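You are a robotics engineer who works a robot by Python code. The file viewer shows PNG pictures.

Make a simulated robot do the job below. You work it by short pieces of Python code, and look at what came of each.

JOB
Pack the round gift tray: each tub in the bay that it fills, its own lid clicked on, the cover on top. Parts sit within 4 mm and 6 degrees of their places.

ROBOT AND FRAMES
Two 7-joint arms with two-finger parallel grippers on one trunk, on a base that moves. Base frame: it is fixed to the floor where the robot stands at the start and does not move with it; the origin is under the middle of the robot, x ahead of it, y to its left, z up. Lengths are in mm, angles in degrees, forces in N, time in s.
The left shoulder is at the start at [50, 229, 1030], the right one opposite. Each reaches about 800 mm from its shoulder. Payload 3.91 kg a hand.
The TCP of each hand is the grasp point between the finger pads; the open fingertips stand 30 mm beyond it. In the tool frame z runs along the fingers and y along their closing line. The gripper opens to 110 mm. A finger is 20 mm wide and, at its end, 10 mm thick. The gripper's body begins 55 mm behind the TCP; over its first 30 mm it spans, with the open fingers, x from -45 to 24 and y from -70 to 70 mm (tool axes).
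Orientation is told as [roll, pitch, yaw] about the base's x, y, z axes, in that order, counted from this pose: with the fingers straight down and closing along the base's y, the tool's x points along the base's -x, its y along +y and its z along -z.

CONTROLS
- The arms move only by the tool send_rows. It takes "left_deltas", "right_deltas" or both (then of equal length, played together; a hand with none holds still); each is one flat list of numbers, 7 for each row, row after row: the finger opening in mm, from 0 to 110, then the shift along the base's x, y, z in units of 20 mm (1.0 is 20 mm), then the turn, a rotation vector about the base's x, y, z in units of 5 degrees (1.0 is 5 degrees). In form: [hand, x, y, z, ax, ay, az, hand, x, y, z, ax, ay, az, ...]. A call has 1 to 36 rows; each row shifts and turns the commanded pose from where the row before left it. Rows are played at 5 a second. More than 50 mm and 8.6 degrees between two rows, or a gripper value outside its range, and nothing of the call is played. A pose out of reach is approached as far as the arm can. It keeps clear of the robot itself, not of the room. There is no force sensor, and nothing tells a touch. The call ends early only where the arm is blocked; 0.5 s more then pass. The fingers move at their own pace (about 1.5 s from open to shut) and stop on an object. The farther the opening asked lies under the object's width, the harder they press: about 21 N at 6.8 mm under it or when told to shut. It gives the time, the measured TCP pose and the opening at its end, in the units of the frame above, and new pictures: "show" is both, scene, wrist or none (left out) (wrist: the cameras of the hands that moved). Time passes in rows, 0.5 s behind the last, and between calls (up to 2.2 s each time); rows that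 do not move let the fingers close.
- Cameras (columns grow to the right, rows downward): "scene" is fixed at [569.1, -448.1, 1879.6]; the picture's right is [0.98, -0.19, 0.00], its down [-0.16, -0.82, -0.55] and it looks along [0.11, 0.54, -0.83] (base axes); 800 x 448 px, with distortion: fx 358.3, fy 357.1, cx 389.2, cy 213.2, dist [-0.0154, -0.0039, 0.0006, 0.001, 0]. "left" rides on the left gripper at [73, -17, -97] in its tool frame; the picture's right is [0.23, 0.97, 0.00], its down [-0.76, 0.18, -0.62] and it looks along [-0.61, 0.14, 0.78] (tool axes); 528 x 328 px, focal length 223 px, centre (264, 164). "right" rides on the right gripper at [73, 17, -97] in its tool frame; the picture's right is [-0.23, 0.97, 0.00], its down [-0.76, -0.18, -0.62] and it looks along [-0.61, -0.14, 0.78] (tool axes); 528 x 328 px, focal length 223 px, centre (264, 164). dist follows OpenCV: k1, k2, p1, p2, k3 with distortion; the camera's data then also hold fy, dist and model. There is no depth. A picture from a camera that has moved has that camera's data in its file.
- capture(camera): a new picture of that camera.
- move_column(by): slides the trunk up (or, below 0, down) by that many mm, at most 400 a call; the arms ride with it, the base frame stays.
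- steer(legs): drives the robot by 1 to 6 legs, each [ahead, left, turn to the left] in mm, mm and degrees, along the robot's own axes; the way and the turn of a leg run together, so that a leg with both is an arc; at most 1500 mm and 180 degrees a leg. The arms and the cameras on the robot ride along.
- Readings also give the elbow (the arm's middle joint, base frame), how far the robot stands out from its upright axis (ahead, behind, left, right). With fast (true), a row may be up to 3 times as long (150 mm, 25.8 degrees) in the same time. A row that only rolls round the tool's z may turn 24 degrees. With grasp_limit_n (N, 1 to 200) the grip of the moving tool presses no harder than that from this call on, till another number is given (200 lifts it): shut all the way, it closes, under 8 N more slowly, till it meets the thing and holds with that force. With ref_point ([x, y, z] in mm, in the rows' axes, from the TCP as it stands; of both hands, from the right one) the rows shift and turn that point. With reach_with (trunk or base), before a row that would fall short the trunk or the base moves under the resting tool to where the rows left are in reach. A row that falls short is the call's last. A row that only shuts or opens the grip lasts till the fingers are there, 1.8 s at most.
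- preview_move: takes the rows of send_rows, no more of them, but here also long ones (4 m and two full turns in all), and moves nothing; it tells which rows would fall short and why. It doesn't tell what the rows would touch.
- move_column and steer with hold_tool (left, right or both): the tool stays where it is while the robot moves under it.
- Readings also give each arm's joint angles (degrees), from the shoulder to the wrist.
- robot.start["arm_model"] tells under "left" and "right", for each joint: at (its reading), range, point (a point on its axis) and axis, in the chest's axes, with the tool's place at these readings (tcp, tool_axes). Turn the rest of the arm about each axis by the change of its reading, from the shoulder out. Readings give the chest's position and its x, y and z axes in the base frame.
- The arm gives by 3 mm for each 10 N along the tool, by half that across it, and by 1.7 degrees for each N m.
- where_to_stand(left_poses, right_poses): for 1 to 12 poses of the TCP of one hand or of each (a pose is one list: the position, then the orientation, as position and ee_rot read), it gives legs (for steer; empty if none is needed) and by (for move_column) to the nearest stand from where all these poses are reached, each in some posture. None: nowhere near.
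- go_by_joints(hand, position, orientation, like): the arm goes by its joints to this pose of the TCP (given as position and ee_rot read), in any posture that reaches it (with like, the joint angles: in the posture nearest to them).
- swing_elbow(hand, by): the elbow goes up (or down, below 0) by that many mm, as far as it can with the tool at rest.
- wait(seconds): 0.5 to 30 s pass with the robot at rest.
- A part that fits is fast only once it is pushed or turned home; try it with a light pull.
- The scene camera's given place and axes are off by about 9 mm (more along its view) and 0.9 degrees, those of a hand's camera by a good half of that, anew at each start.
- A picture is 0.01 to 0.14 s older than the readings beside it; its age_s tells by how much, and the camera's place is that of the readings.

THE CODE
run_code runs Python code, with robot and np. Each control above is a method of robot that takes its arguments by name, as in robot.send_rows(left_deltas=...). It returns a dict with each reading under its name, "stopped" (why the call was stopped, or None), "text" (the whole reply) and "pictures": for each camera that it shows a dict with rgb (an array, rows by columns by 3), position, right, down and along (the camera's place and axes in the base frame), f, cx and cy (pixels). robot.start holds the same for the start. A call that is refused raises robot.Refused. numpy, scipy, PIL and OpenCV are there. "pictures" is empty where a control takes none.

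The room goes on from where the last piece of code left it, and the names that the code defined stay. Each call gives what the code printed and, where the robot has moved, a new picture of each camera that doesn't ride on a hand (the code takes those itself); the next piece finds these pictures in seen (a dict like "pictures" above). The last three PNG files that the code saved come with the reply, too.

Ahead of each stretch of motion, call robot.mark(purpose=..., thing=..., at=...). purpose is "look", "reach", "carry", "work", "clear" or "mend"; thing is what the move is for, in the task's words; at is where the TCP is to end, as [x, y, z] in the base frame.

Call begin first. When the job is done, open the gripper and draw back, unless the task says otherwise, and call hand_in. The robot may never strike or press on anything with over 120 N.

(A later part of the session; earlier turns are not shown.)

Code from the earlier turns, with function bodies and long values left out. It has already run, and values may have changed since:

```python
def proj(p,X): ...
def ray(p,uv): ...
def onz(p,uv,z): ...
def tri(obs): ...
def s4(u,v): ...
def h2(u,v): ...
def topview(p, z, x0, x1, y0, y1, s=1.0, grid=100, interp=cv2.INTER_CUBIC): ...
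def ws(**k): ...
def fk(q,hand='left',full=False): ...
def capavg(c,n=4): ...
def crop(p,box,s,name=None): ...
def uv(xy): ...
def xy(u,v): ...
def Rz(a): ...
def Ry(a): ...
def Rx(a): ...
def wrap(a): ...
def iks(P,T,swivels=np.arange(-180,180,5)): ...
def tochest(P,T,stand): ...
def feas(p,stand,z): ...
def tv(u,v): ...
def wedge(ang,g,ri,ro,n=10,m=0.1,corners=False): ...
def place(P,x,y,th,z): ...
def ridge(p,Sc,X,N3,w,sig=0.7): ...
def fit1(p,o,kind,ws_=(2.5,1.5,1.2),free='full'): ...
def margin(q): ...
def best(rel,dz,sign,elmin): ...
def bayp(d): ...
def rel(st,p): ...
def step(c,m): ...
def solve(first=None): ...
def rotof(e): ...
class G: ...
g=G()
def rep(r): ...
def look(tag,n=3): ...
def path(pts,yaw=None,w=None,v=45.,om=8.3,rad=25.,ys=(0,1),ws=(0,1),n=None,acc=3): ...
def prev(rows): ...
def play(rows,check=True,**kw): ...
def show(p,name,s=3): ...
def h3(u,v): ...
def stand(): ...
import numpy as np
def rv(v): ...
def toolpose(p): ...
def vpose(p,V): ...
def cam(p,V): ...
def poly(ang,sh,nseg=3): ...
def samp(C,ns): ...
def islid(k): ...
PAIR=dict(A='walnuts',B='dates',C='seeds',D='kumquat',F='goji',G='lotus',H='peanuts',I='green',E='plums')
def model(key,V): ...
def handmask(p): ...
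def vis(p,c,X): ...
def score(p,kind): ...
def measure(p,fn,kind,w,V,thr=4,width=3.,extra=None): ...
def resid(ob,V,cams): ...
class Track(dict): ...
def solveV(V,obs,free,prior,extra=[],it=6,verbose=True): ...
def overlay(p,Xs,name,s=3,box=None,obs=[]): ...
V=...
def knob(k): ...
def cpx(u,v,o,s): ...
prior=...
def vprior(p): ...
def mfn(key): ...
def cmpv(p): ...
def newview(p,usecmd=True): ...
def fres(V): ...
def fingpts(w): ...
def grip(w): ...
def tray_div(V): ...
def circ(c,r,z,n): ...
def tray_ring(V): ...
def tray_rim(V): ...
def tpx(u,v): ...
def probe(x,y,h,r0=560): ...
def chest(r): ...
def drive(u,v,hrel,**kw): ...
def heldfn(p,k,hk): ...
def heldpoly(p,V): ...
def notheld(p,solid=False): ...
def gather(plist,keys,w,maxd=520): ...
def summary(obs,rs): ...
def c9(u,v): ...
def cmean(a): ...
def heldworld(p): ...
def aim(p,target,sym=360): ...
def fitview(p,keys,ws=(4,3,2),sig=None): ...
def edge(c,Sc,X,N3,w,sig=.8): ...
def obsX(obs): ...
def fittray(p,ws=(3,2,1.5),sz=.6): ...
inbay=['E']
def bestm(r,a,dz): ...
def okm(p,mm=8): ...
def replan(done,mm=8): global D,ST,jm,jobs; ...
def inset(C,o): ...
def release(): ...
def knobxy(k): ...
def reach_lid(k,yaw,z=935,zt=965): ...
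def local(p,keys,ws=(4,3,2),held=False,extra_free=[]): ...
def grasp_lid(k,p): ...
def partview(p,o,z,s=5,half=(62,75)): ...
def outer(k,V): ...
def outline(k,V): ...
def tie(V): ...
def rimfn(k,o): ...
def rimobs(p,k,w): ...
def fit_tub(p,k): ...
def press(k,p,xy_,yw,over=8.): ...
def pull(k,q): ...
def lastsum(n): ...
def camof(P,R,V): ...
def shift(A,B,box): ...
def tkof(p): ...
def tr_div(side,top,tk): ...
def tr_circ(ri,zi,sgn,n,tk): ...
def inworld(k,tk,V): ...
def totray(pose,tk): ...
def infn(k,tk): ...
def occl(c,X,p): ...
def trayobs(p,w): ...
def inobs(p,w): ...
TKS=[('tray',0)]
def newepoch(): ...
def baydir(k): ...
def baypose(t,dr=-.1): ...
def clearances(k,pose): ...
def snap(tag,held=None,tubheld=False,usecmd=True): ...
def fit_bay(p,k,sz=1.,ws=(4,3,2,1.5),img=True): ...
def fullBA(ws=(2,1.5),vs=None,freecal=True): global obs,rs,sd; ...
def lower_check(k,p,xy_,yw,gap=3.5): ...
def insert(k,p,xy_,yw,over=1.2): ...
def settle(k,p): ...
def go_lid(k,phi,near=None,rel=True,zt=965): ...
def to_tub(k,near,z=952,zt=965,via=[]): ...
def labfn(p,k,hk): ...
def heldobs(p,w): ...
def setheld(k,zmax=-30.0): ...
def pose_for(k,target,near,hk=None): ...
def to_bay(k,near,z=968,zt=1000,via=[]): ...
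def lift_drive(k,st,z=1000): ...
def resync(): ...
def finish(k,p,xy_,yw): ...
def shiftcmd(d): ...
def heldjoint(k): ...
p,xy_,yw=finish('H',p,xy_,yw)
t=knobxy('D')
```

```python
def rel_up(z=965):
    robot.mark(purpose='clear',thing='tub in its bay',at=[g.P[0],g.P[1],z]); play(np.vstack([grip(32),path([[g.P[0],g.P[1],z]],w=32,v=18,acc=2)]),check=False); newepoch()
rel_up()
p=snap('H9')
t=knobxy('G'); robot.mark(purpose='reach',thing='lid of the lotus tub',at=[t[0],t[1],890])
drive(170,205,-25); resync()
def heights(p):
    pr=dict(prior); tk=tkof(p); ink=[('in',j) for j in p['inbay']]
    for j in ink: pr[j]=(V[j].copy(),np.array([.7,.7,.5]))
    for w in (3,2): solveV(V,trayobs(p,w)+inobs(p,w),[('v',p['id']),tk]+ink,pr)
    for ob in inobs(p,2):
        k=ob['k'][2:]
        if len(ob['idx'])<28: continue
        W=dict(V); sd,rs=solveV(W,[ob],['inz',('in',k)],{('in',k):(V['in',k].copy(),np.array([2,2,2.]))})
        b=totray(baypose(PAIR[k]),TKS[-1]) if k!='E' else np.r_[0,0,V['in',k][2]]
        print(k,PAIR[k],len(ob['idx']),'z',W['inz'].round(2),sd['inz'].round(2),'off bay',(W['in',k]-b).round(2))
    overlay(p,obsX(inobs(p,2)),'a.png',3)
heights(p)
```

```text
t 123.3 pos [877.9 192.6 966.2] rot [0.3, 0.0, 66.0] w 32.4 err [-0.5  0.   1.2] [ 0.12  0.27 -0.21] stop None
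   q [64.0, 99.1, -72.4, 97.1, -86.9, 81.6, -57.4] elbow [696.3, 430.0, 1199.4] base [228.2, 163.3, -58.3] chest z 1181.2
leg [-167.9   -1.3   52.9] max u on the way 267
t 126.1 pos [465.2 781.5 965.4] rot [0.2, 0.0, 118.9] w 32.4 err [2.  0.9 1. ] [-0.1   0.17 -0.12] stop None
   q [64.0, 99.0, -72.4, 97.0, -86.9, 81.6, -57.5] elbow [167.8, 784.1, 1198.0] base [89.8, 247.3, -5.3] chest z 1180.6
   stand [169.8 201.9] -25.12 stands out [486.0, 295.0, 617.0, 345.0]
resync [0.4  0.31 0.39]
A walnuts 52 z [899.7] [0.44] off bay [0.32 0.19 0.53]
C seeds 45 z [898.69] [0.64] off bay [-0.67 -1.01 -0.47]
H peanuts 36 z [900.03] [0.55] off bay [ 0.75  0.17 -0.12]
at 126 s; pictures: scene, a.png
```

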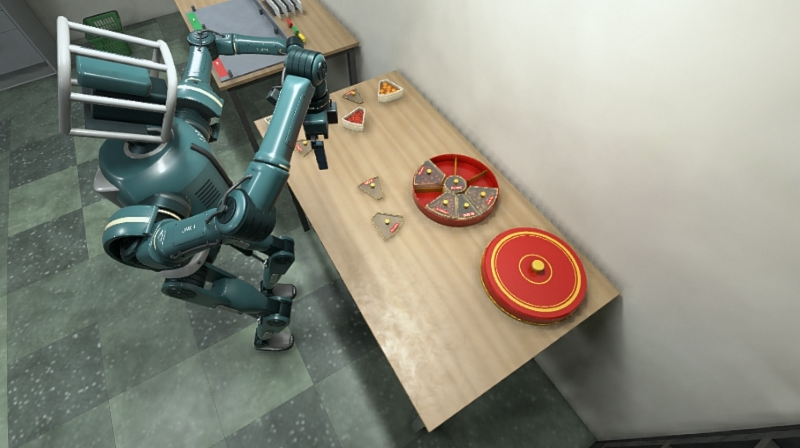

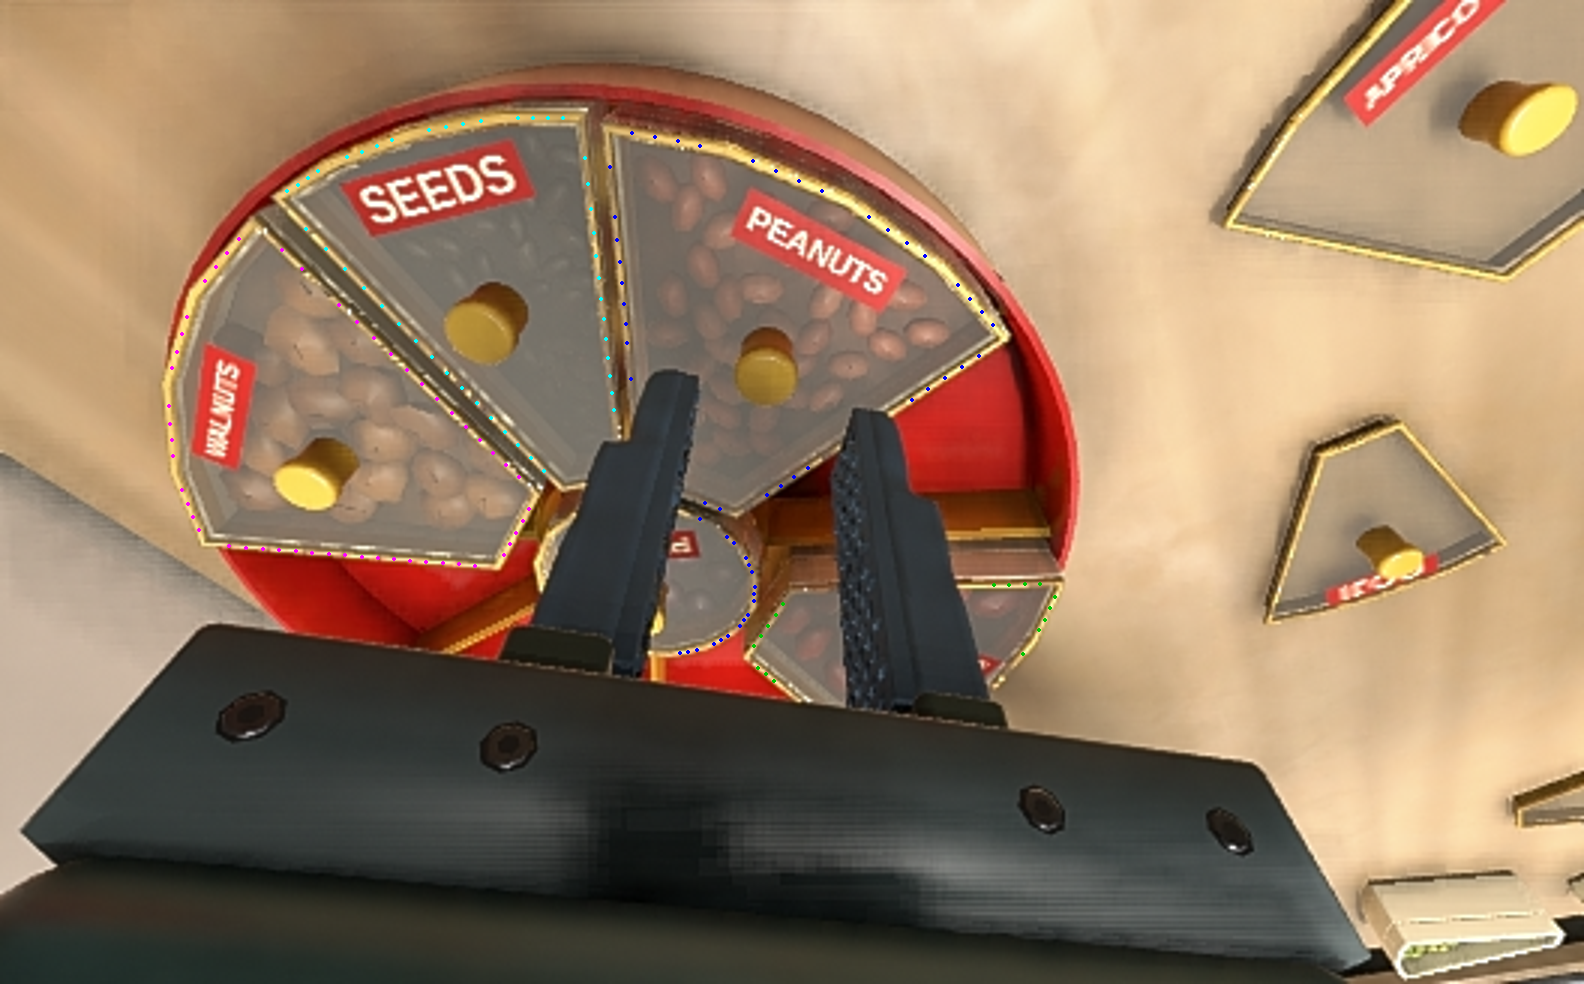

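```python
p=snap('G0'); show(p,'c.png',2.5 if 0 else 3); ob=local(p,['green','I'],ws=(5,4,3,2))
p=go_lid('G',-70,rel=False)
if p is not None:
    q,ob=grasp_lid('G',p); heldjoint('G'); overlay(q,obsX(heldobs(q,2)),'b.png',5,(130,0,400,230))
```

```text
[(47, 'G', 6, 0.54), (47, 'I', 17, 0.09), (47, 'green', 46, 0.18), (47, 'lotus', 53, 0.1)]
47 G0 fit-cmd [0.57 0.91 0.53] [ 0.04 -0.01 -0.02]  read-cmd [0.27 0.21 0.9 ] [-0.09  0.19 -0.16]
green [494.87 755.84  18.08]
I [659.65 865.63 120.29]
t 127.9 pos [435.  601.4 934.8] rot [0.1, 0.3, 132.0] w 32.4 err [ 0.1  1.6 -0.2] [-0.29 -0.13 -0.23] stop None
   q [58.4, 92.2, -70.9, 127.1, -96.4, 79.3, -7.0] elbow [197.4, 781.3, 1180.4] base [89.6, 247.4, -5.3] chest z 1181.3
[(48, 'G', 38, 0.09), (48, 'green', 53, 0.2)]
48 G1 fit-cmd [0.38 0.41 1.37] [-0.1   0.01 -0.1 ]  read-cmd [-0.89  1.41  0.49] [-0.3   0.01 -0.23]
G [ 431.96  597.9  -157.57]
shift [-0.04 -0.92]
t 130.0 pos [435.9 601.2 891.4] rot [0.2, 0.3, 131.9] w 14.5 err [1.  2.4 1.4] [-0.36 -0.05 -0.33] stop None
   q [53.7, 89.8, -74.5, 124.8, -102.0, 73.0, -6.0] elbow [210.4, 779.2, 1173.9] base [89.6, 247.4, -5.3] chest z 1181.3
[(49, 'green', 9, 0.2), (49, 'hG', 35, 0.22), (49, 'lab', 10, 0.18)]
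49 G2 fit-cmd [0.37 1.56 1.1 ] [-0.1  -0.01 -0.12]  read-cmd [-0.43  2.32  2.  ] [-0.32  0.03 -0.32]
hG [   0.47    3.52  -30.64 -289.8     0.07   -0.04]
[(49, 'hG', 37, 0.13), (49, 'lab', 10, 0.29)]
hG [   1.29    2.71  -32.76 -289.61    0.03   -0.12] labx [1.9]
at 130 s; pictures: scene, c.png, a.png, b.png
```

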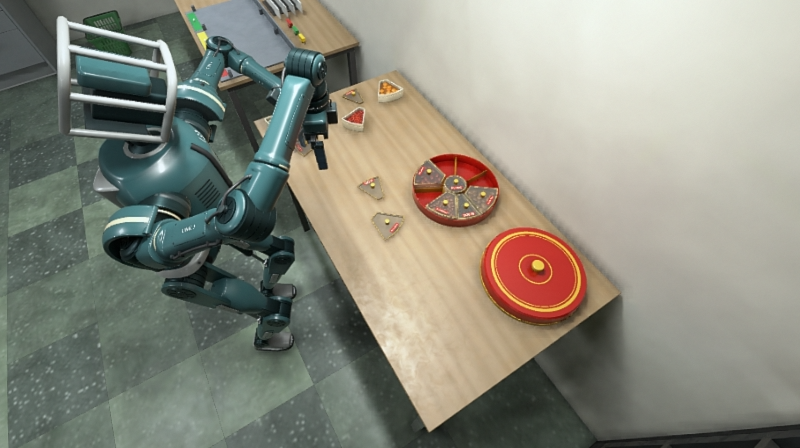

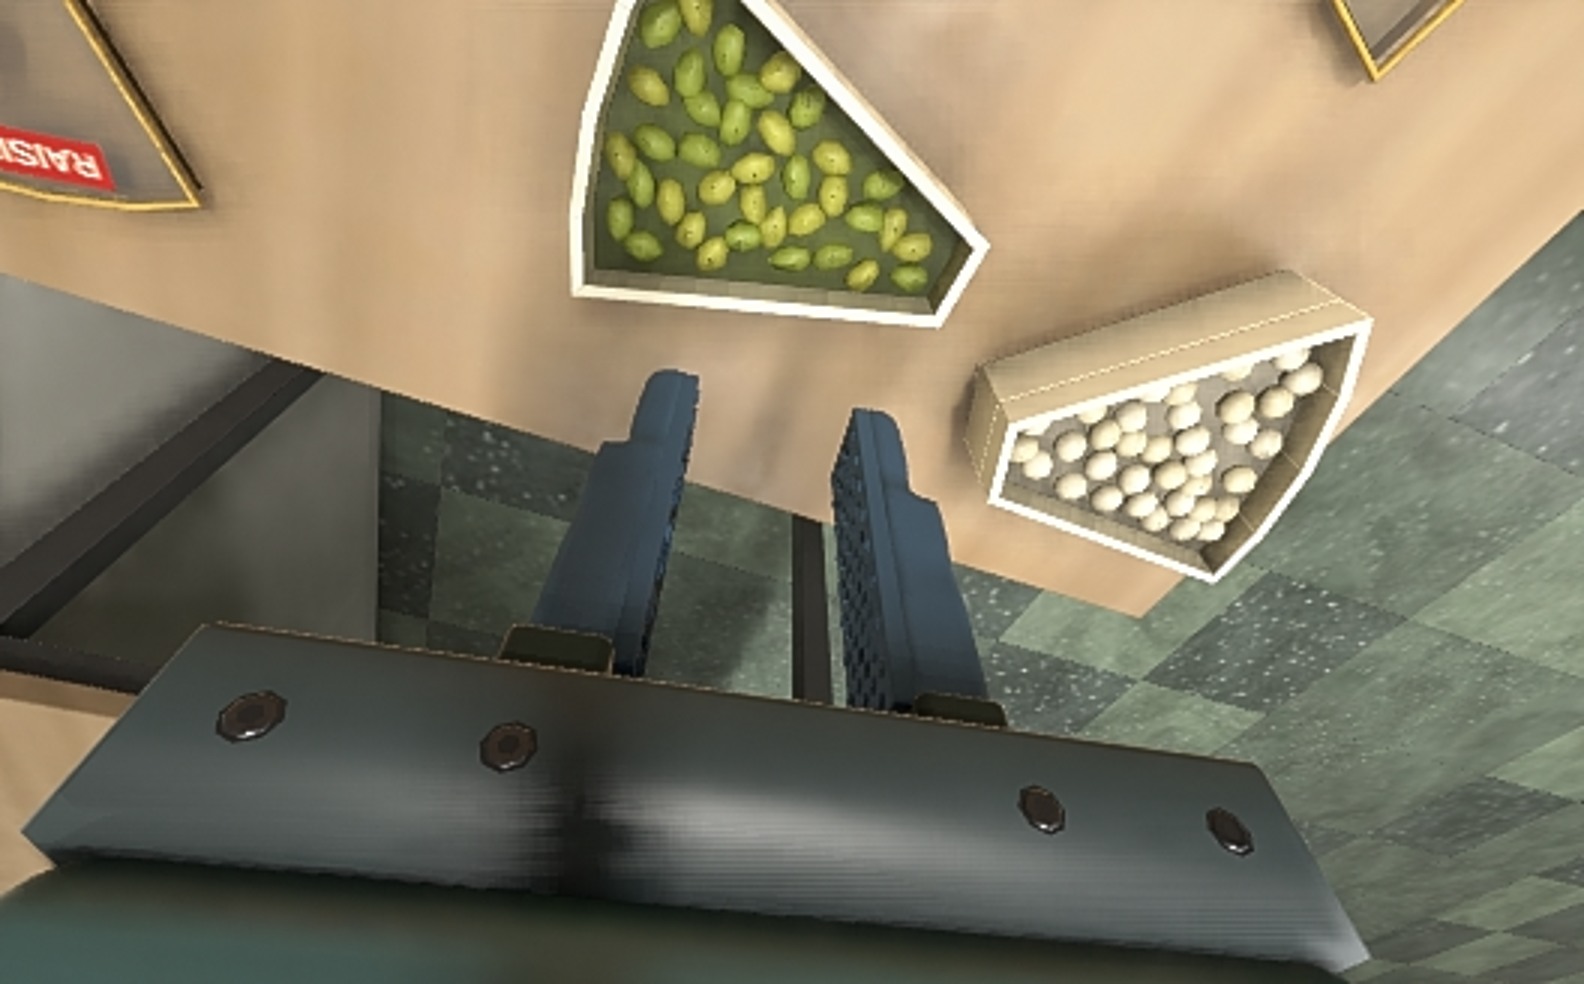

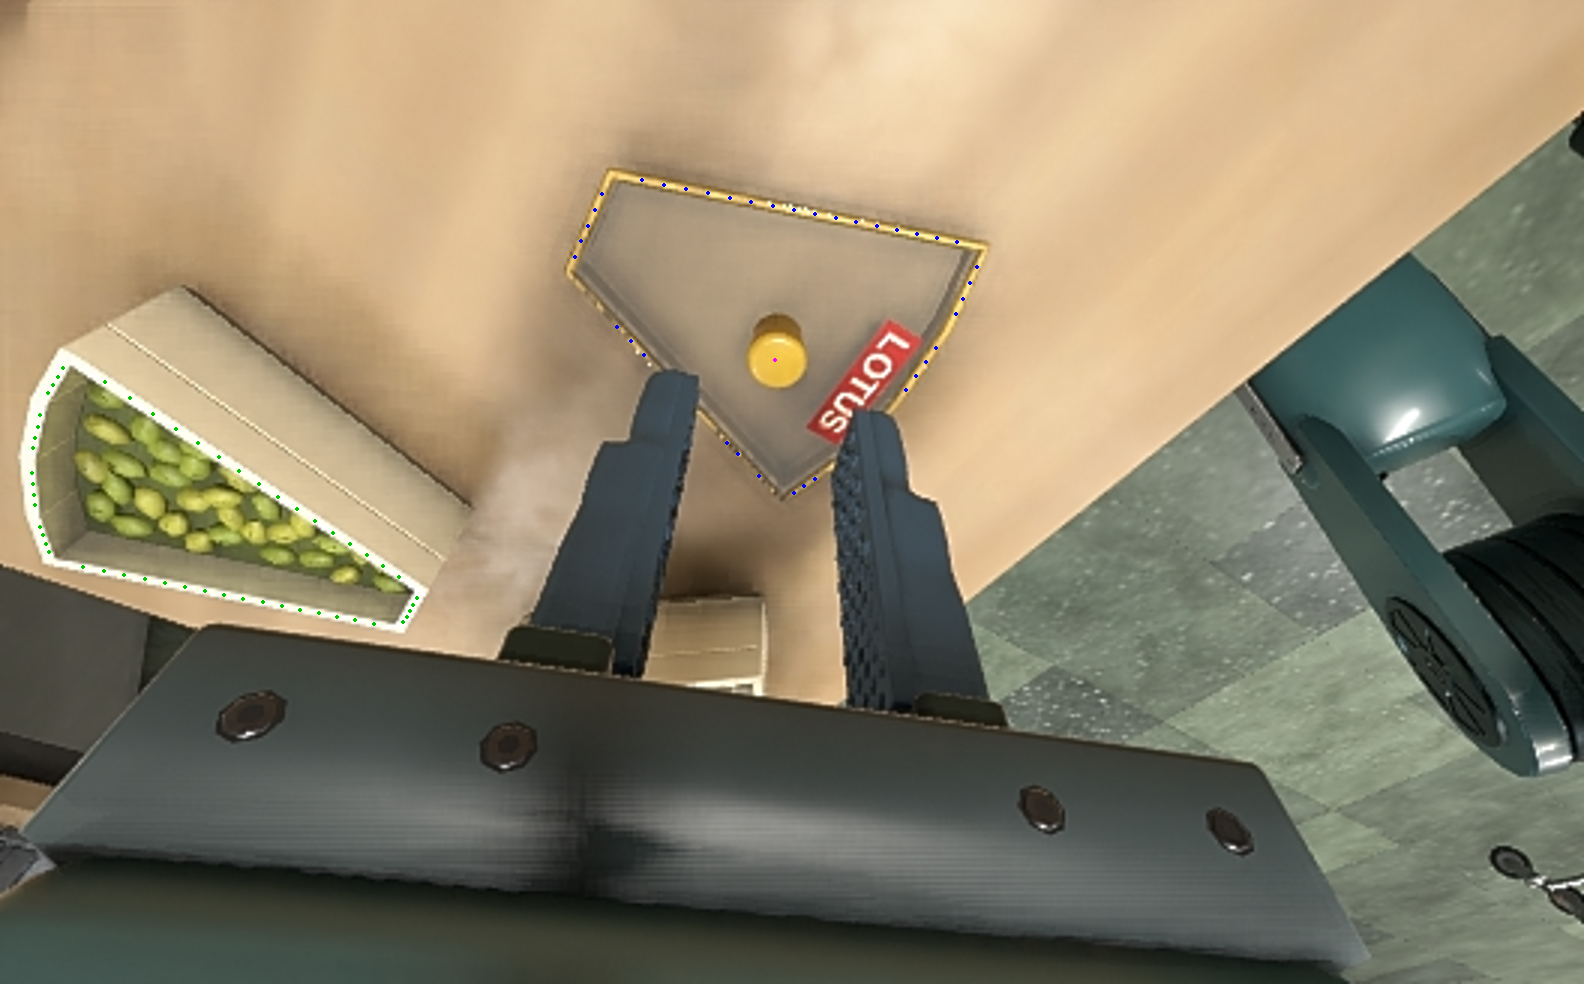

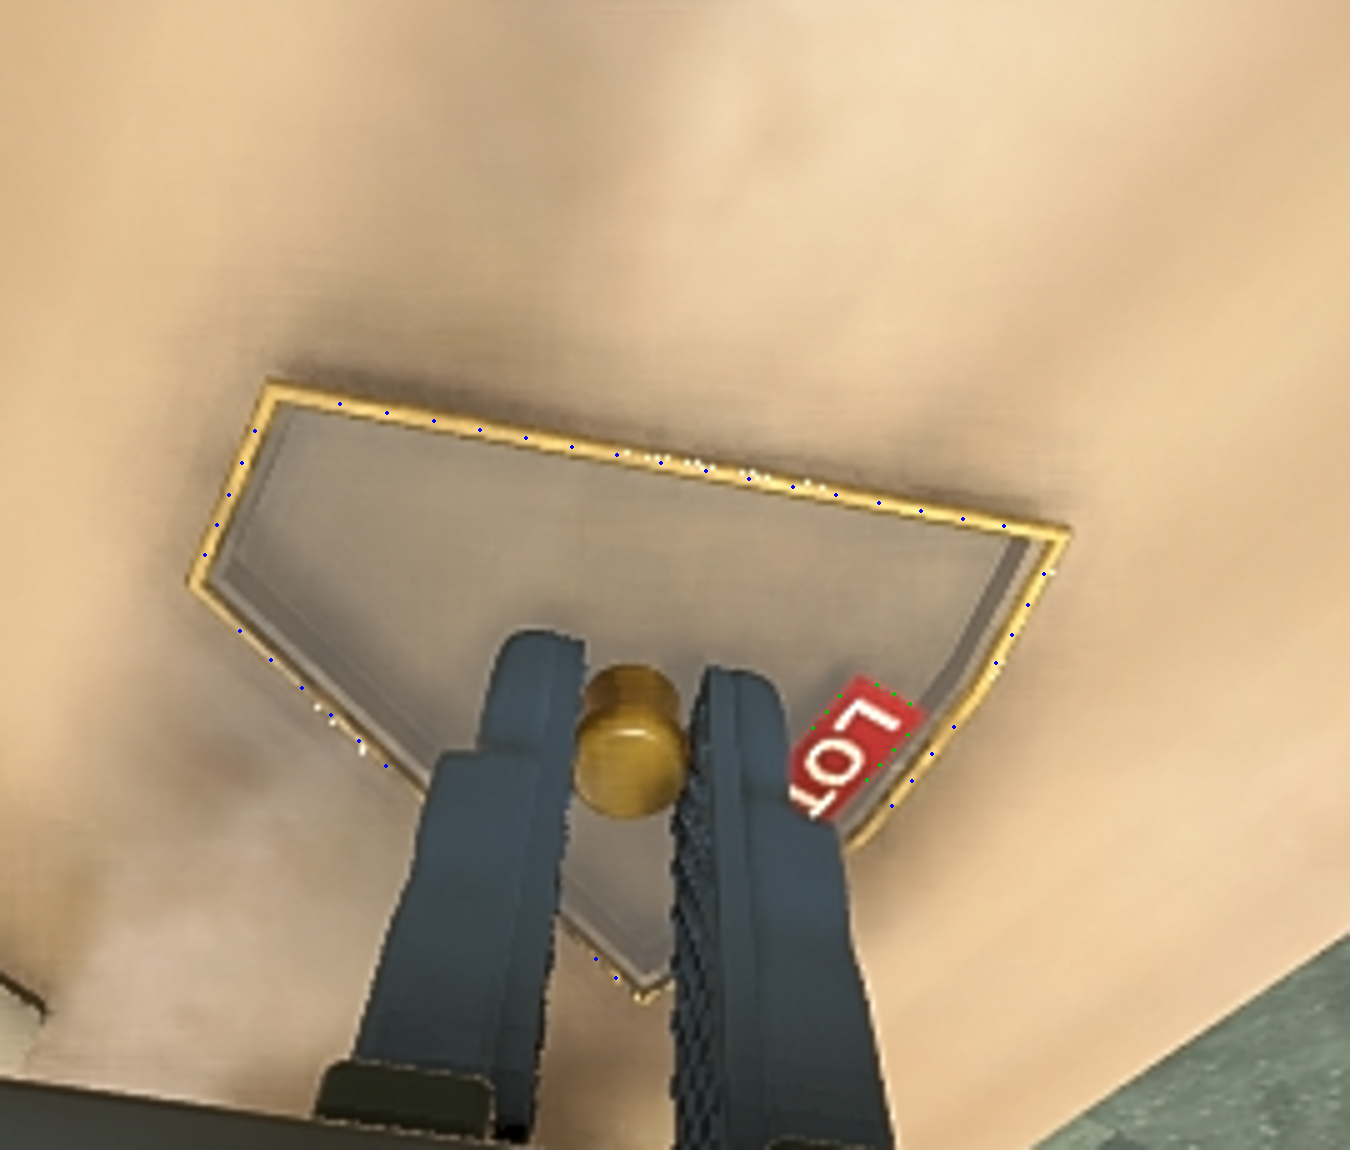

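```python
import inspect
print(g.P,g.yaw,g.w,inbay, V['lotus'])
p,xy_,yw=to_tub('G',150,zt=960); heldjoint('G'); xy_,yw=aim(p,V['lotus'])
```

```text
[434.86811185 598.84963734 890.        ] 132.23245669912777 0.0 ['E', 'B', 'A', 'C', 'H'] [ 338.79868822  727.23460136 -139.48457355]
t 131.9 pos [341.6 728.2 952.2] rot [0.0, 0.2, 149.9] w 14.5 err [ 0.3 -0.7  0.2] [-0.1  -0.17 -0.23] stop None
   q [62.1, 121.2, -82.3, 125.4, -87.7, 68.3, -20.2] elbow [65.0, 758.7, 1251.7] base [89.6, 247.4, -5.3] chest z 1181.8
[(50, 'lotus', 32, 0.08), (50, 'hG', 36, 0.2), (50, 'lab', 10, 0.25)]
50 G3 fit-cmd [-0.05 -0.29 -0.21] [-0.03 -0.05 -0.07]  read-cmd [-1.26 -0.22  0.09] [-0.09 -0.14 -0.26]
lotus [ 337.53  727.8  -139.71]
[(50, 'lotus', 32, 0.1), (50, 'hG', 36, 0.2), (50, 'lab', 10, 0.25), (50, 'lotusout', 39, 0.1), (50, 'lotusin', 41, 0.1)]
50 G3 fit-cmd [-0.39 -0.15 -0.07] [-0.02 -0.05 -0.08]  read-cmd [-1.26 -0.22  0.09] [-0.09 -0.14 -0.26]
[ 337.21  727.97 -139.73] [0.78 0.78 0.19] [   1.29    2.75  -32.92 -289.73    0.07   -0.08] [0.07 3.17]
shift [-1.2   0.93] turn -0.05
[(49, 'hG', 37, 0.11), (49, 'lab', 10, 0.28), (50, 'hG', 36, 0.22), (50, 'lab', 10, 0.28)]
hG [   1.35    2.72  -32.97 -289.66    0.1    -0.16] labx [1.93]
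shift [-1.16  0.86] turn -0.12
at 132 s; pictures: scene, a.png
```

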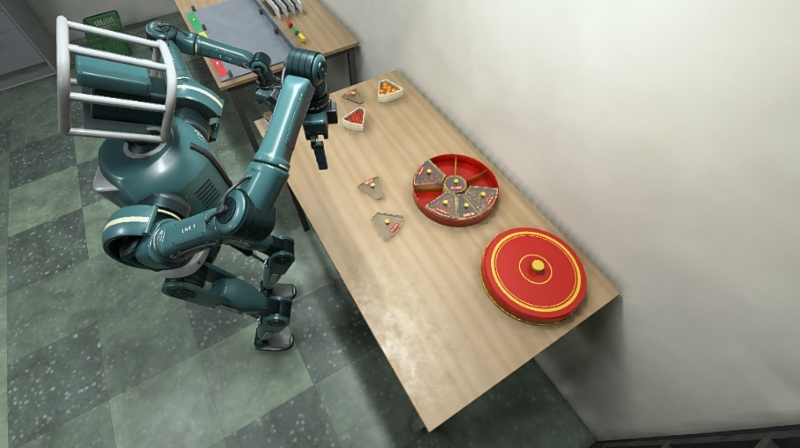

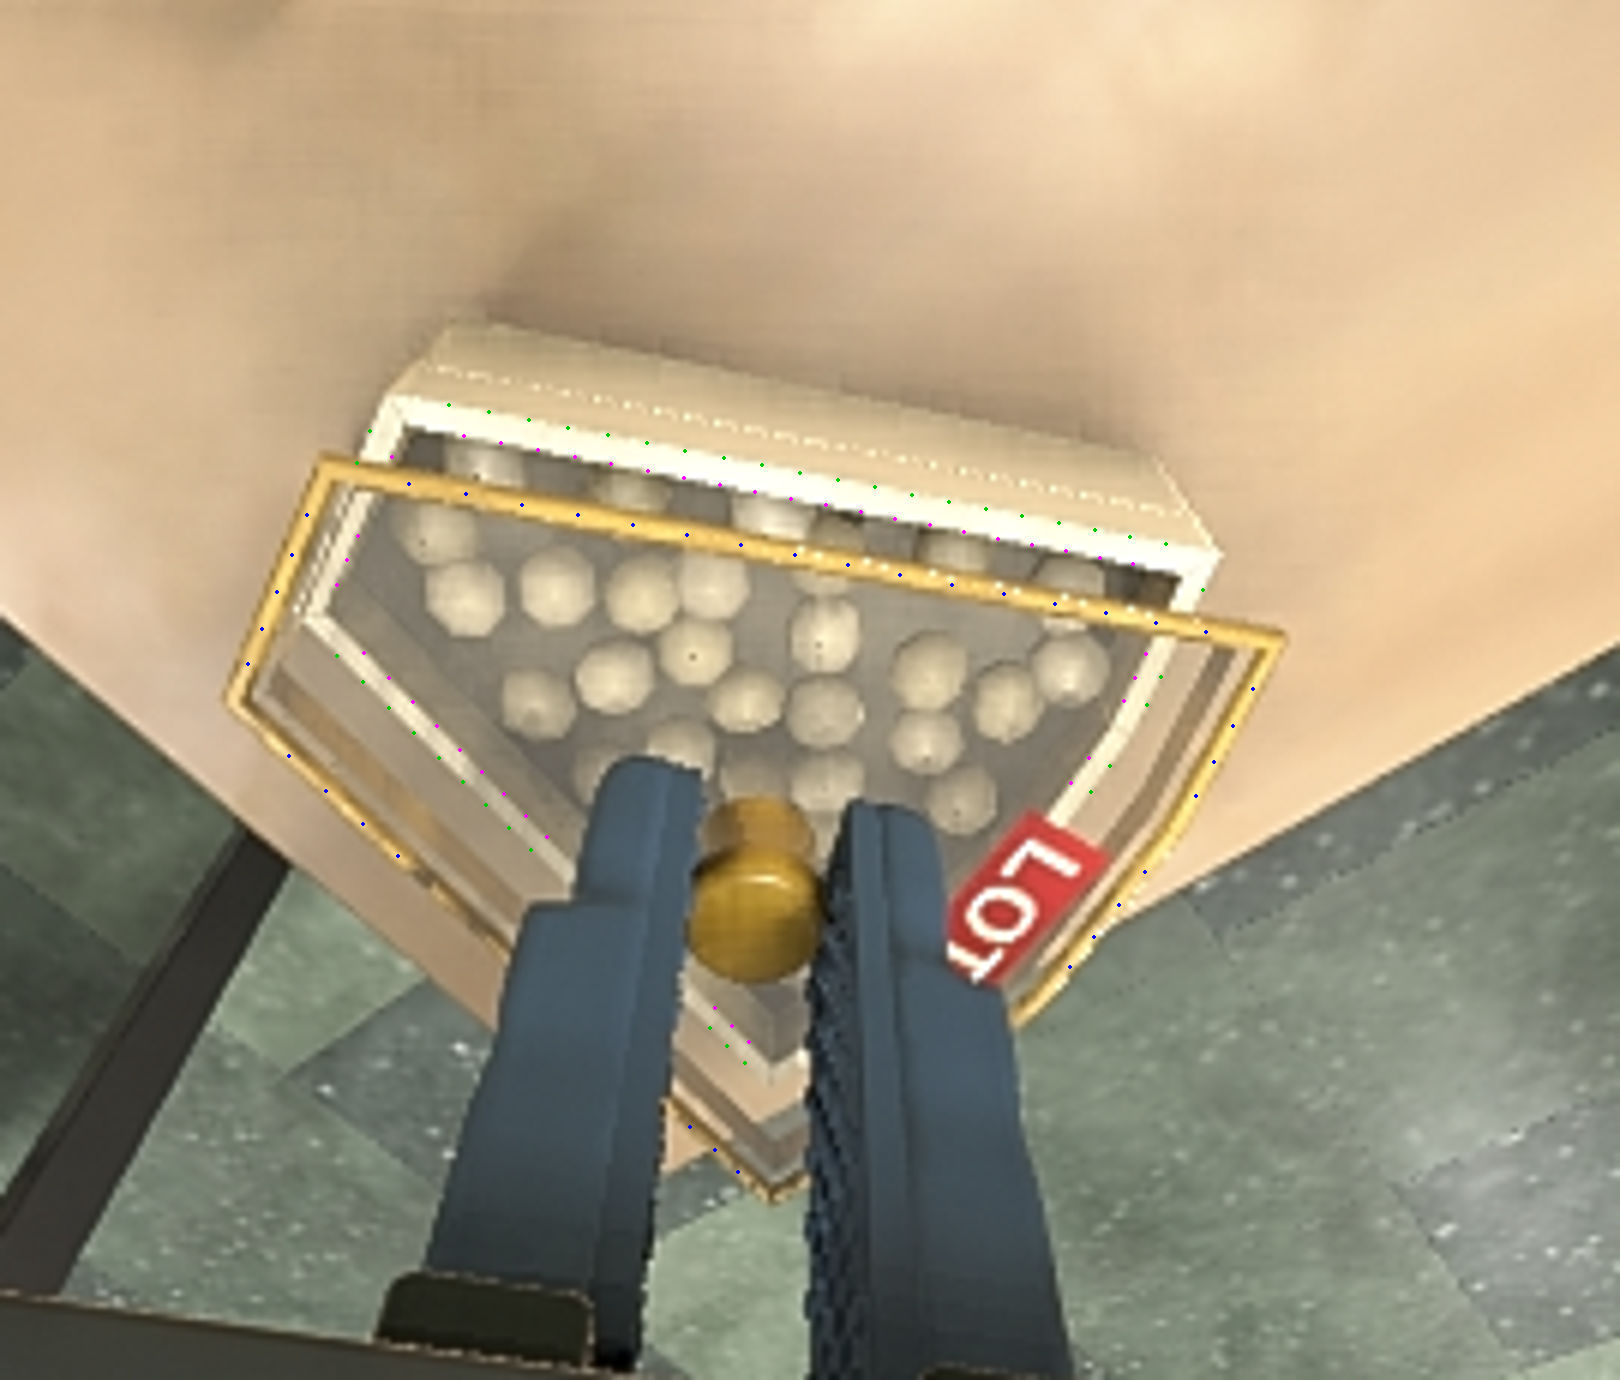

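```python
q=press('G',p,xy_,yw)
```

```text
t 133.6 pos [340.5 731.  927.1] rot [-0.3, 0.0, 150.0] w 14.5 err [0.4 1.2 7.1] [ 0.26 -0.15 -0.01] stop None
   q [60.5, 119.3, -86.1, 124.1, -90.5, 63.7, -19.4] elbow [71.1, 762.6, 1249.3] base [89.6, 247.5, -5.3] chest z 1179.8
[]
51 G4 fit-cmd [-0.91  0.9   7.63] [ 0.18 -0.1  -0.  ]  read-cmd [-0.91  0.9   7.63] [ 0.18 -0.1  -0.  ]
lid at [336.72 729.13 894.69] -139.66 tub was [ 337.21  727.97 -139.73]
at 134 s; pictures: scene, a.png
```

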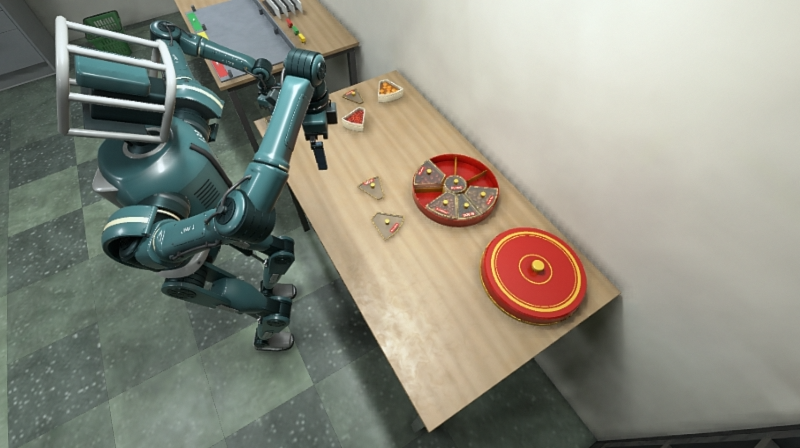

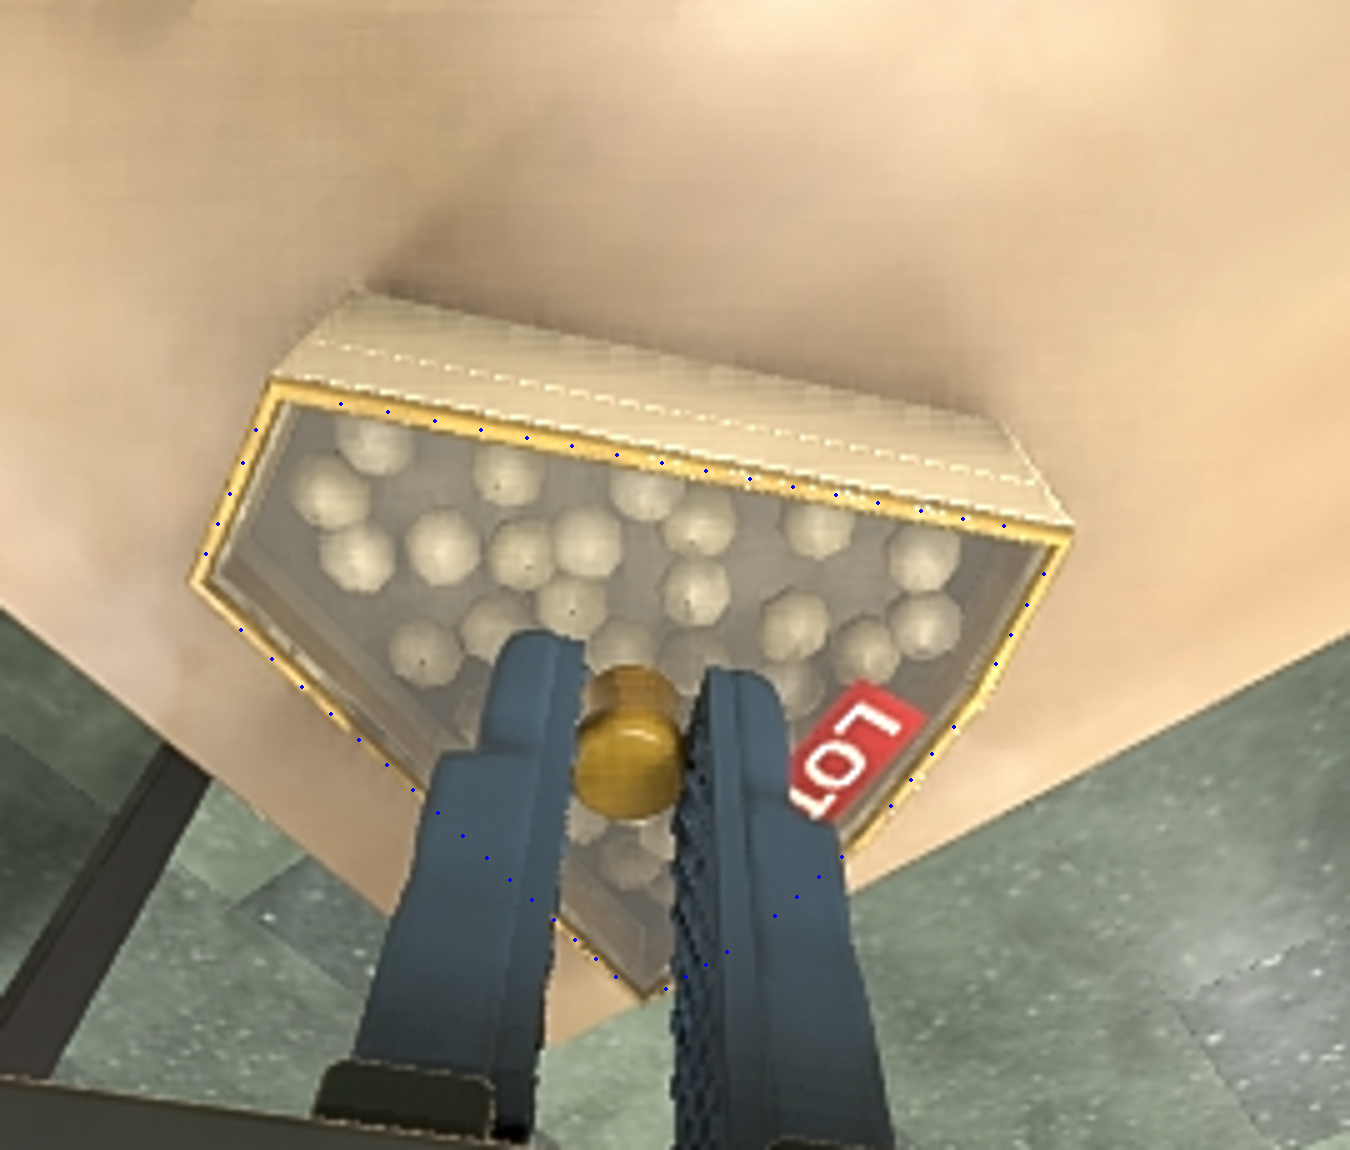

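```python
p=pull('G',q)
```

```text
t 134.9 pos [340.8 731.2 955.7] rot [0.0, 0.2, 149.9] w 14.5 err [0.7 1.4 0.7] [-0.1  -0.17 -0.11] stop None
   q [62.4, 121.8, -81.5, 125.2, -86.9, 69.3, -20.9] elbow [60.0, 757.3, 1250.4] base [89.6, 247.4, -5.3] chest z 1180.9
held now [   1.29    2.89  -32.25 -290.12    0.05   -0.07] was [   1.35    2.72  -32.97 -289.66    0.1    -0.16]
at 135 s; pictures: scene, a.png
```

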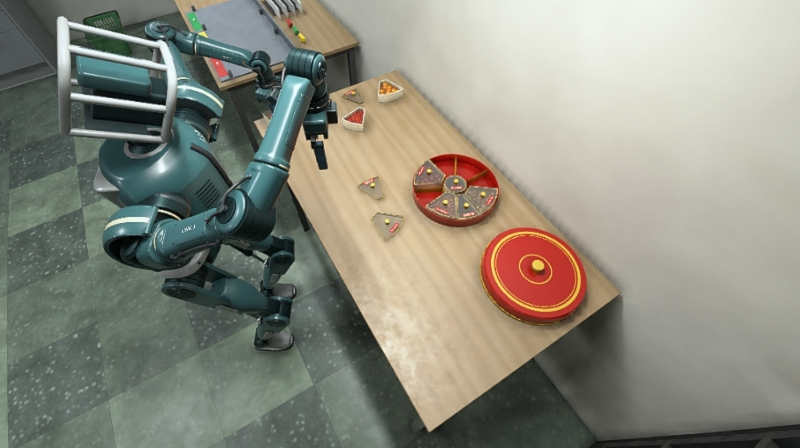

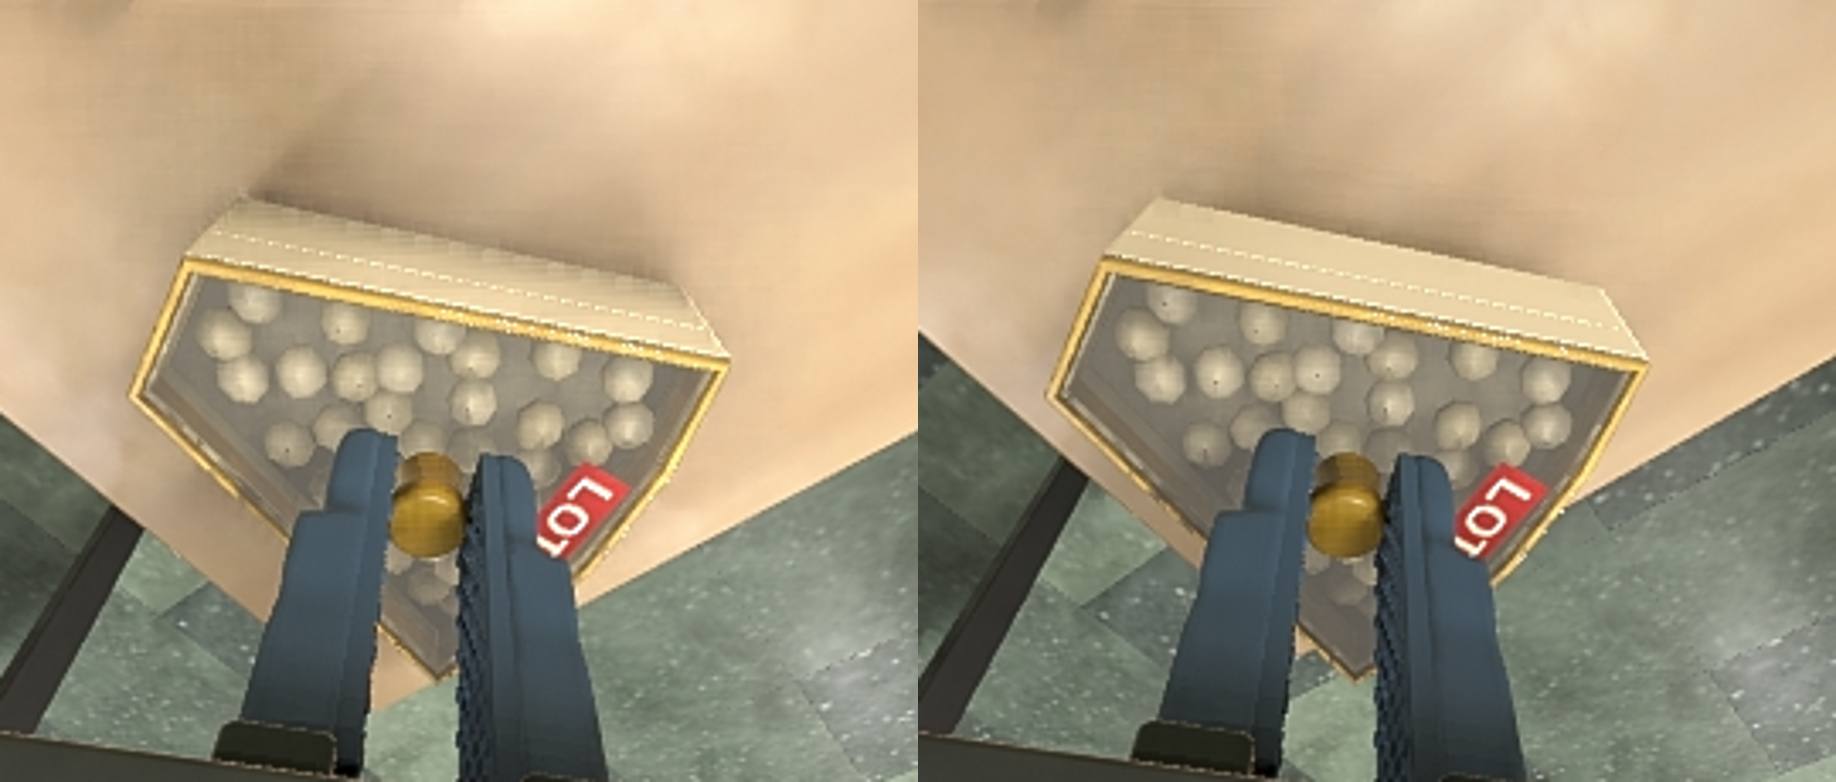

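```python
setheld('G',-29.8)
def ra(st,pt):
    u,v,h=st; hd=h+19.8; c=xy(u,v); s=c+Rz(hd)[:2,:2]@np.array([50,229.]); d=np.array(pt[:2])-s
    return round(float(np.linalg.norm(d))),round(float(wrap(np.degrees(np.arctan2(d[1],d[0]))-hd)))
c0,h0=chest(g.r); print(c0,h0,uv(c0), g.r['left_position'])
t,yw=pose_for('G',baypose('lotus'),23,'tG'); print(t,yw,baypose('lotus'))
for st in [(264,300,-70),(264,290,-70),(264,280,-70),(272,300,-78),(272,290,-78),(272,280,-78),(272,310,-78),(272,320,-85),(256,260,-60)]:
    print(st,'bay',ra(st,t),'D',ra(st,knobxy('D')),'kum',ra(st,V['kumquat']))
print(V['D'],V['kumquat'],baypose('kumquat'))
```

```text
tG [   1.4     2.89  -32.48 -290.04    0.15   -0.17]
[  91.3  249.5 1180.9] -5.296103520651419 [170.41752531 203.82297974] [340.8, 731.2, 955.7]
[933.91284131 371.45387465] 23.702037665979788 [934.03729869 374.66370566  93.66148943]
(264, 300, -70) bay (589, 40) D (444, 8) kum (581, 88)
(264, 290, -70) bay (584, 40) D (435, 8) kum (584, 89)
(264, 280, -70) bay (579, 41) D (426, 9) kum (587, 90)
(272, 300, -78) bay (565, 50) D (410, 16) kum (582, 100)
(272, 290, -78) bay (560, 51) D (402, 17) kum (586, 101)
(272, 280, -78) bay (555, 52) D (393, 18) kum (590, 102)
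(272, 310, -78) bay (569, 49) D (419, 16) kum (579, 99)
(272, 320, -85) bay (562, 58) D (404, 24) kum (587, 108)
(256, 260, -60) bay (604, 30) D (452, 0) kum (597, 78)
[684.07028161 176.76094551 -46.13758707] [810.57721698 839.51430929 -78.61164081] [1012.46524315  346.52180292   46.86000534]
at 135 s; pictures: none, as the robot has not moved
```

```python
st=(268,308,-74); print('bay',ra(st,t),'D',ra(st,knobxy('D')),'kum',ra(st,V['kumquat']))
lift_drive('G',st)
p=to_bay('G',23)
if p is not None: xy_,yw=fit_bay(p,'G',ws=(5,4,3,2,1.5))
```

```text
bay (580, 44) D (434, 11) kum (578, 93)
t 135.9 pos [ 340.4  730.8 1001.6] rot [0.0, 0.2, 149.9] w 14.5 err [0.3 1.  1.6] [-0.1  -0.17 -0.11] stop None
   q [63.3, 124.4, -73.4, 125.6, -81.2, 76.6, -22.5] elbow [49.2, 747.4, 1256.9] base [89.6, 247.4, -5.3] chest z 1181.0
leg [-16.5 146.2 -48.9] max u on the way 268
t 138.4 pos [ 676.3  500.5 1000.8] rot [0.0, 0.1, 100.4] w 14.5 err [1.8 2.4 0.5] [-0.1  -0.02 -0.05] stop None
   q [63.2, 124.4, -73.4, 125.6, -81.2, 76.6, -22.5] elbow [501.5, 736.2, 1256.5] base [144.1, 376.5, -55.1] chest z 1181.3
   stand [266.2 303.7] -74.66 stands out [486.0, 295.0, 565.0, 344.0]
resync [0.19 1.66 0.2 ]
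t 141.4 pos [935.8 370.4 968.1] rot [-0.2, 0.0, 23.5] w 14.5 err [ 1.9 -1.1  0.1] [-0.18 -0.08 -0.2 ] stop None
   q [70.3, 64.9, -57.1, 44.0, -106.3, 94.1, -125.6] elbow [669.2, 508.2, 1140.8] base [144.1, 376.5, -55.1] chest z 1181.3
[(53, 'dT-', 13, 0.2), (53, 'dB+', 21, 0.1), (53, 'wT', 21, 0.1), (53, 'inE', 29, 0.1), (53, 'inB', 24, 0.09), (53, 'inA', 27, 0.11), (53, 'tG', 35, 0.1), (53, 'lab', 10, 0.15)]
53 G6 fit-cmd [ 0.83 -0.31  0.3 ] [-0.13 -0.1  -0.1 ]  read-cmd [ 1.79 -0.48  0.08] [-0.16 -0.09 -0.25]
tray [940.13 270.43   0.05] held [   1.48    2.85  -32.42 -290.14    0.18   -0.2 ]
lid at [935.02 374.27 935.87] 93.47 bay [933.24 375.1   93.77] {'left': array([1.81, 2.28]), 'right': array([-1.41, -0.86]), 'wall': array([2.35, 2.  , 1.79, 1.55, 1.51])}
shift [-1.76  0.83] turn 0.3
at 141 s; pictures: scene, a.png
```

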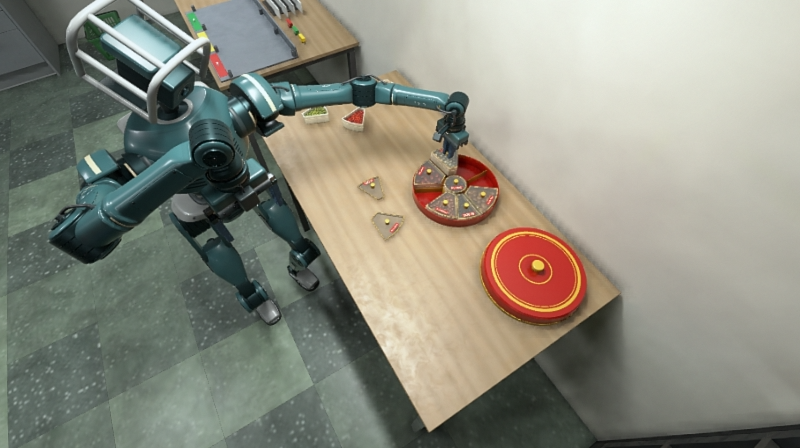

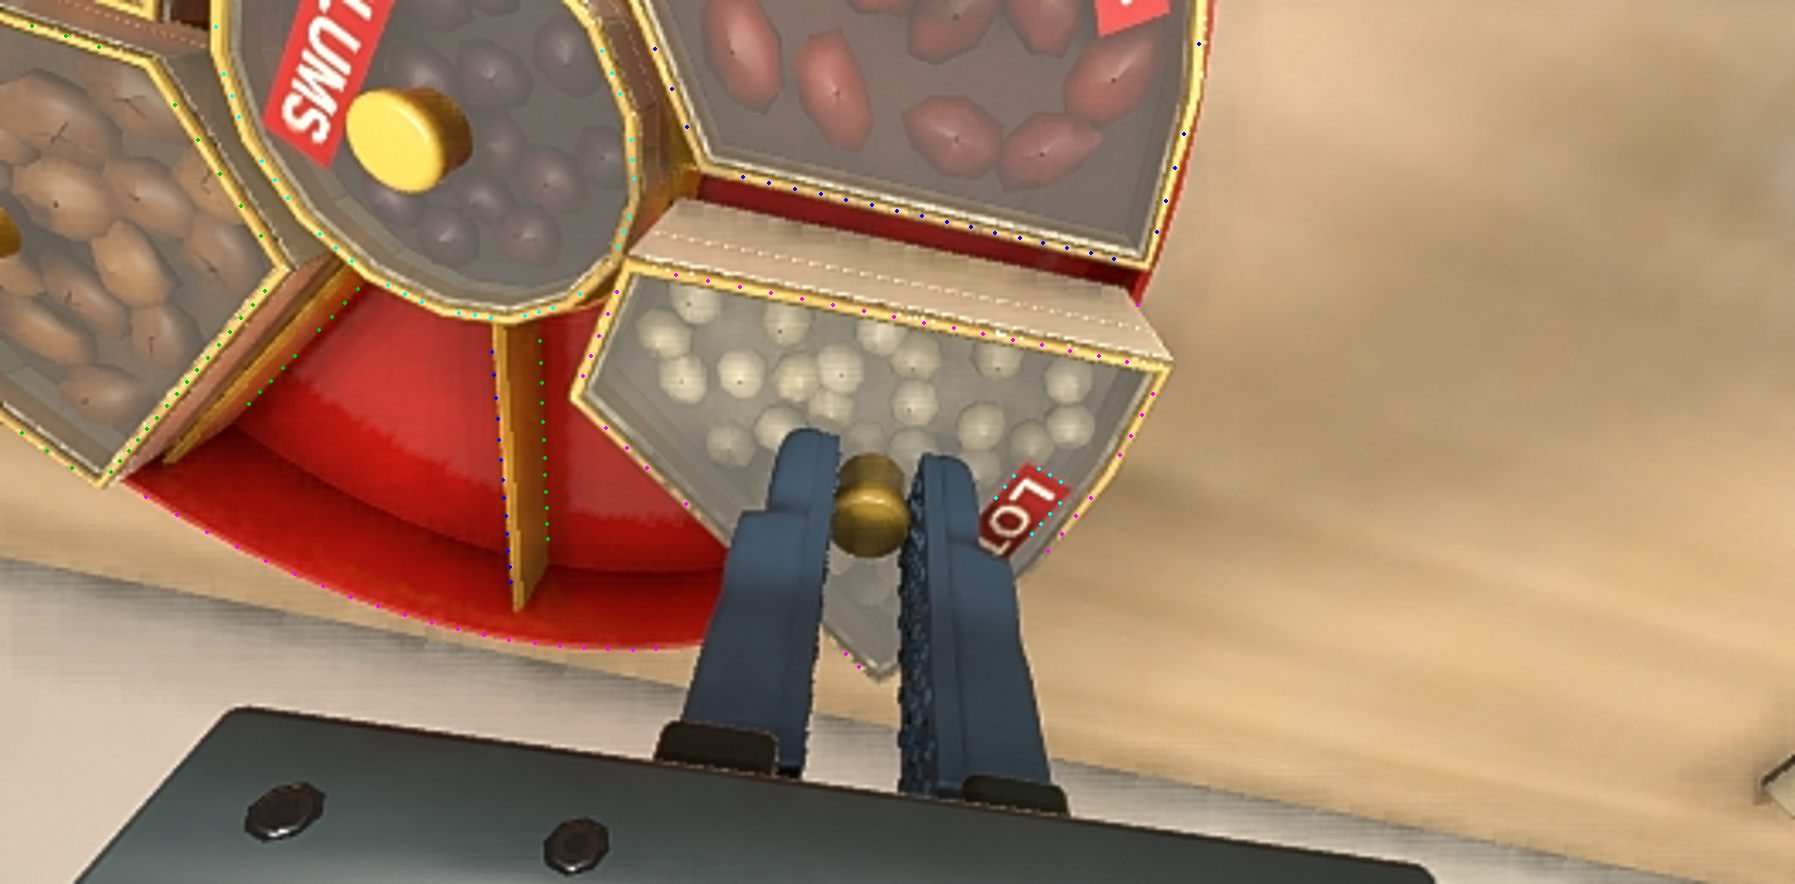

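```python
p,xy_,yw=finish('G',p,xy_,yw)
```

```text
t 142.1 pos [932.6 371.5 960.2] rot [-0.3, 0.0, 23.8] w 14.5 err [ 0.4 -0.8  1.2] [-0.27 -0.12 -0.2 ] stop None
   q [68.8, 65.5, -57.0, 45.2, -105.5, 93.1, -124.5] elbow [667.2, 514.0, 1134.6] base [144.1, 376.5, -55.1] chest z 1181.3
[(54, 'dT-', 22, 0.16), (54, 'dB+', 13, 0.24), (54, 'wT', 20, 0.09), (54, 'inE', 31, 0.17), (54, 'inB', 17, 0.11), (54, 'inA', 24, 0.11), (54, 'tG', 36, 0.11), (54, 'lab', 10, 0.1)]
54 G7 fit-cmd [ 0.63 -0.5   2.1 ] [-0.17 -0.11 -0.04]  read-cmd [ 1.   -1.11  0.86] [-0.24 -0.11 -0.14]
tray [939.82 270.29  -0.03] held [   1.49    2.82  -32.39 -290.17    0.2    -0.23]
lid at [933.06 374.87 928.71] 93.79 bay [933.07 374.97  93.69] {'left': array([0.86, 0.64]), 'right': array([0.85, 0.71]), 'wall': array([1.21, 0.99, 0.96, 0.93, 1.09])}
shift [0.01 0.1 ] turn -0.1
t 144.0 pos [934.3 372.5 932.6] rot [-0.3, -0.1, 23.8] w 14.5 err [2.1 0.1 3.9] [-0.23 -0.21 -0.1 ] stop None
   q [65.4, 64.7, -57.2, 43.7, -104.4, 89.4, -125.1] elbow [664.4, 513.5, 1128.2] base [144.1, 376.5, -55.1] chest z 1179.6
[(55, 'dT-', 25, 0.1), (55, 'dB+', 18, 0.2), (55, 'wT', 11, 0.0), (55, 'inE', 33, 0.19), (55, 'inB', 11, 0.21), (55, 'inA', 14, 0.01), (55, 'tG', 35, 0.1), (55, 'lab', 10, 0.1)]
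55 G8 fit-cmd [0.73 0.12 4.18] [-0.1  -0.18  0.01]  read-cmd [2.03 0.43 3.59] [-0.19 -0.22 -0.02]
tray [940.05 270.45  -0.22] held [   1.56    2.86  -32.41 -290.15    0.22   -0.2 ]
lid at [933.26 375.69 900.5 ] 93.76 bay [933.66 375.15  93.5 ] {'left': array([0.93, 0.44]), 'right': array([1.55, 1.14]), 'wall': array([0.57, 0.32, 0.29, 0.28, 0.48])}
shift [ 0.38 -0.54] turn -0.27
at 144 s; pictures: scene, a.png
```

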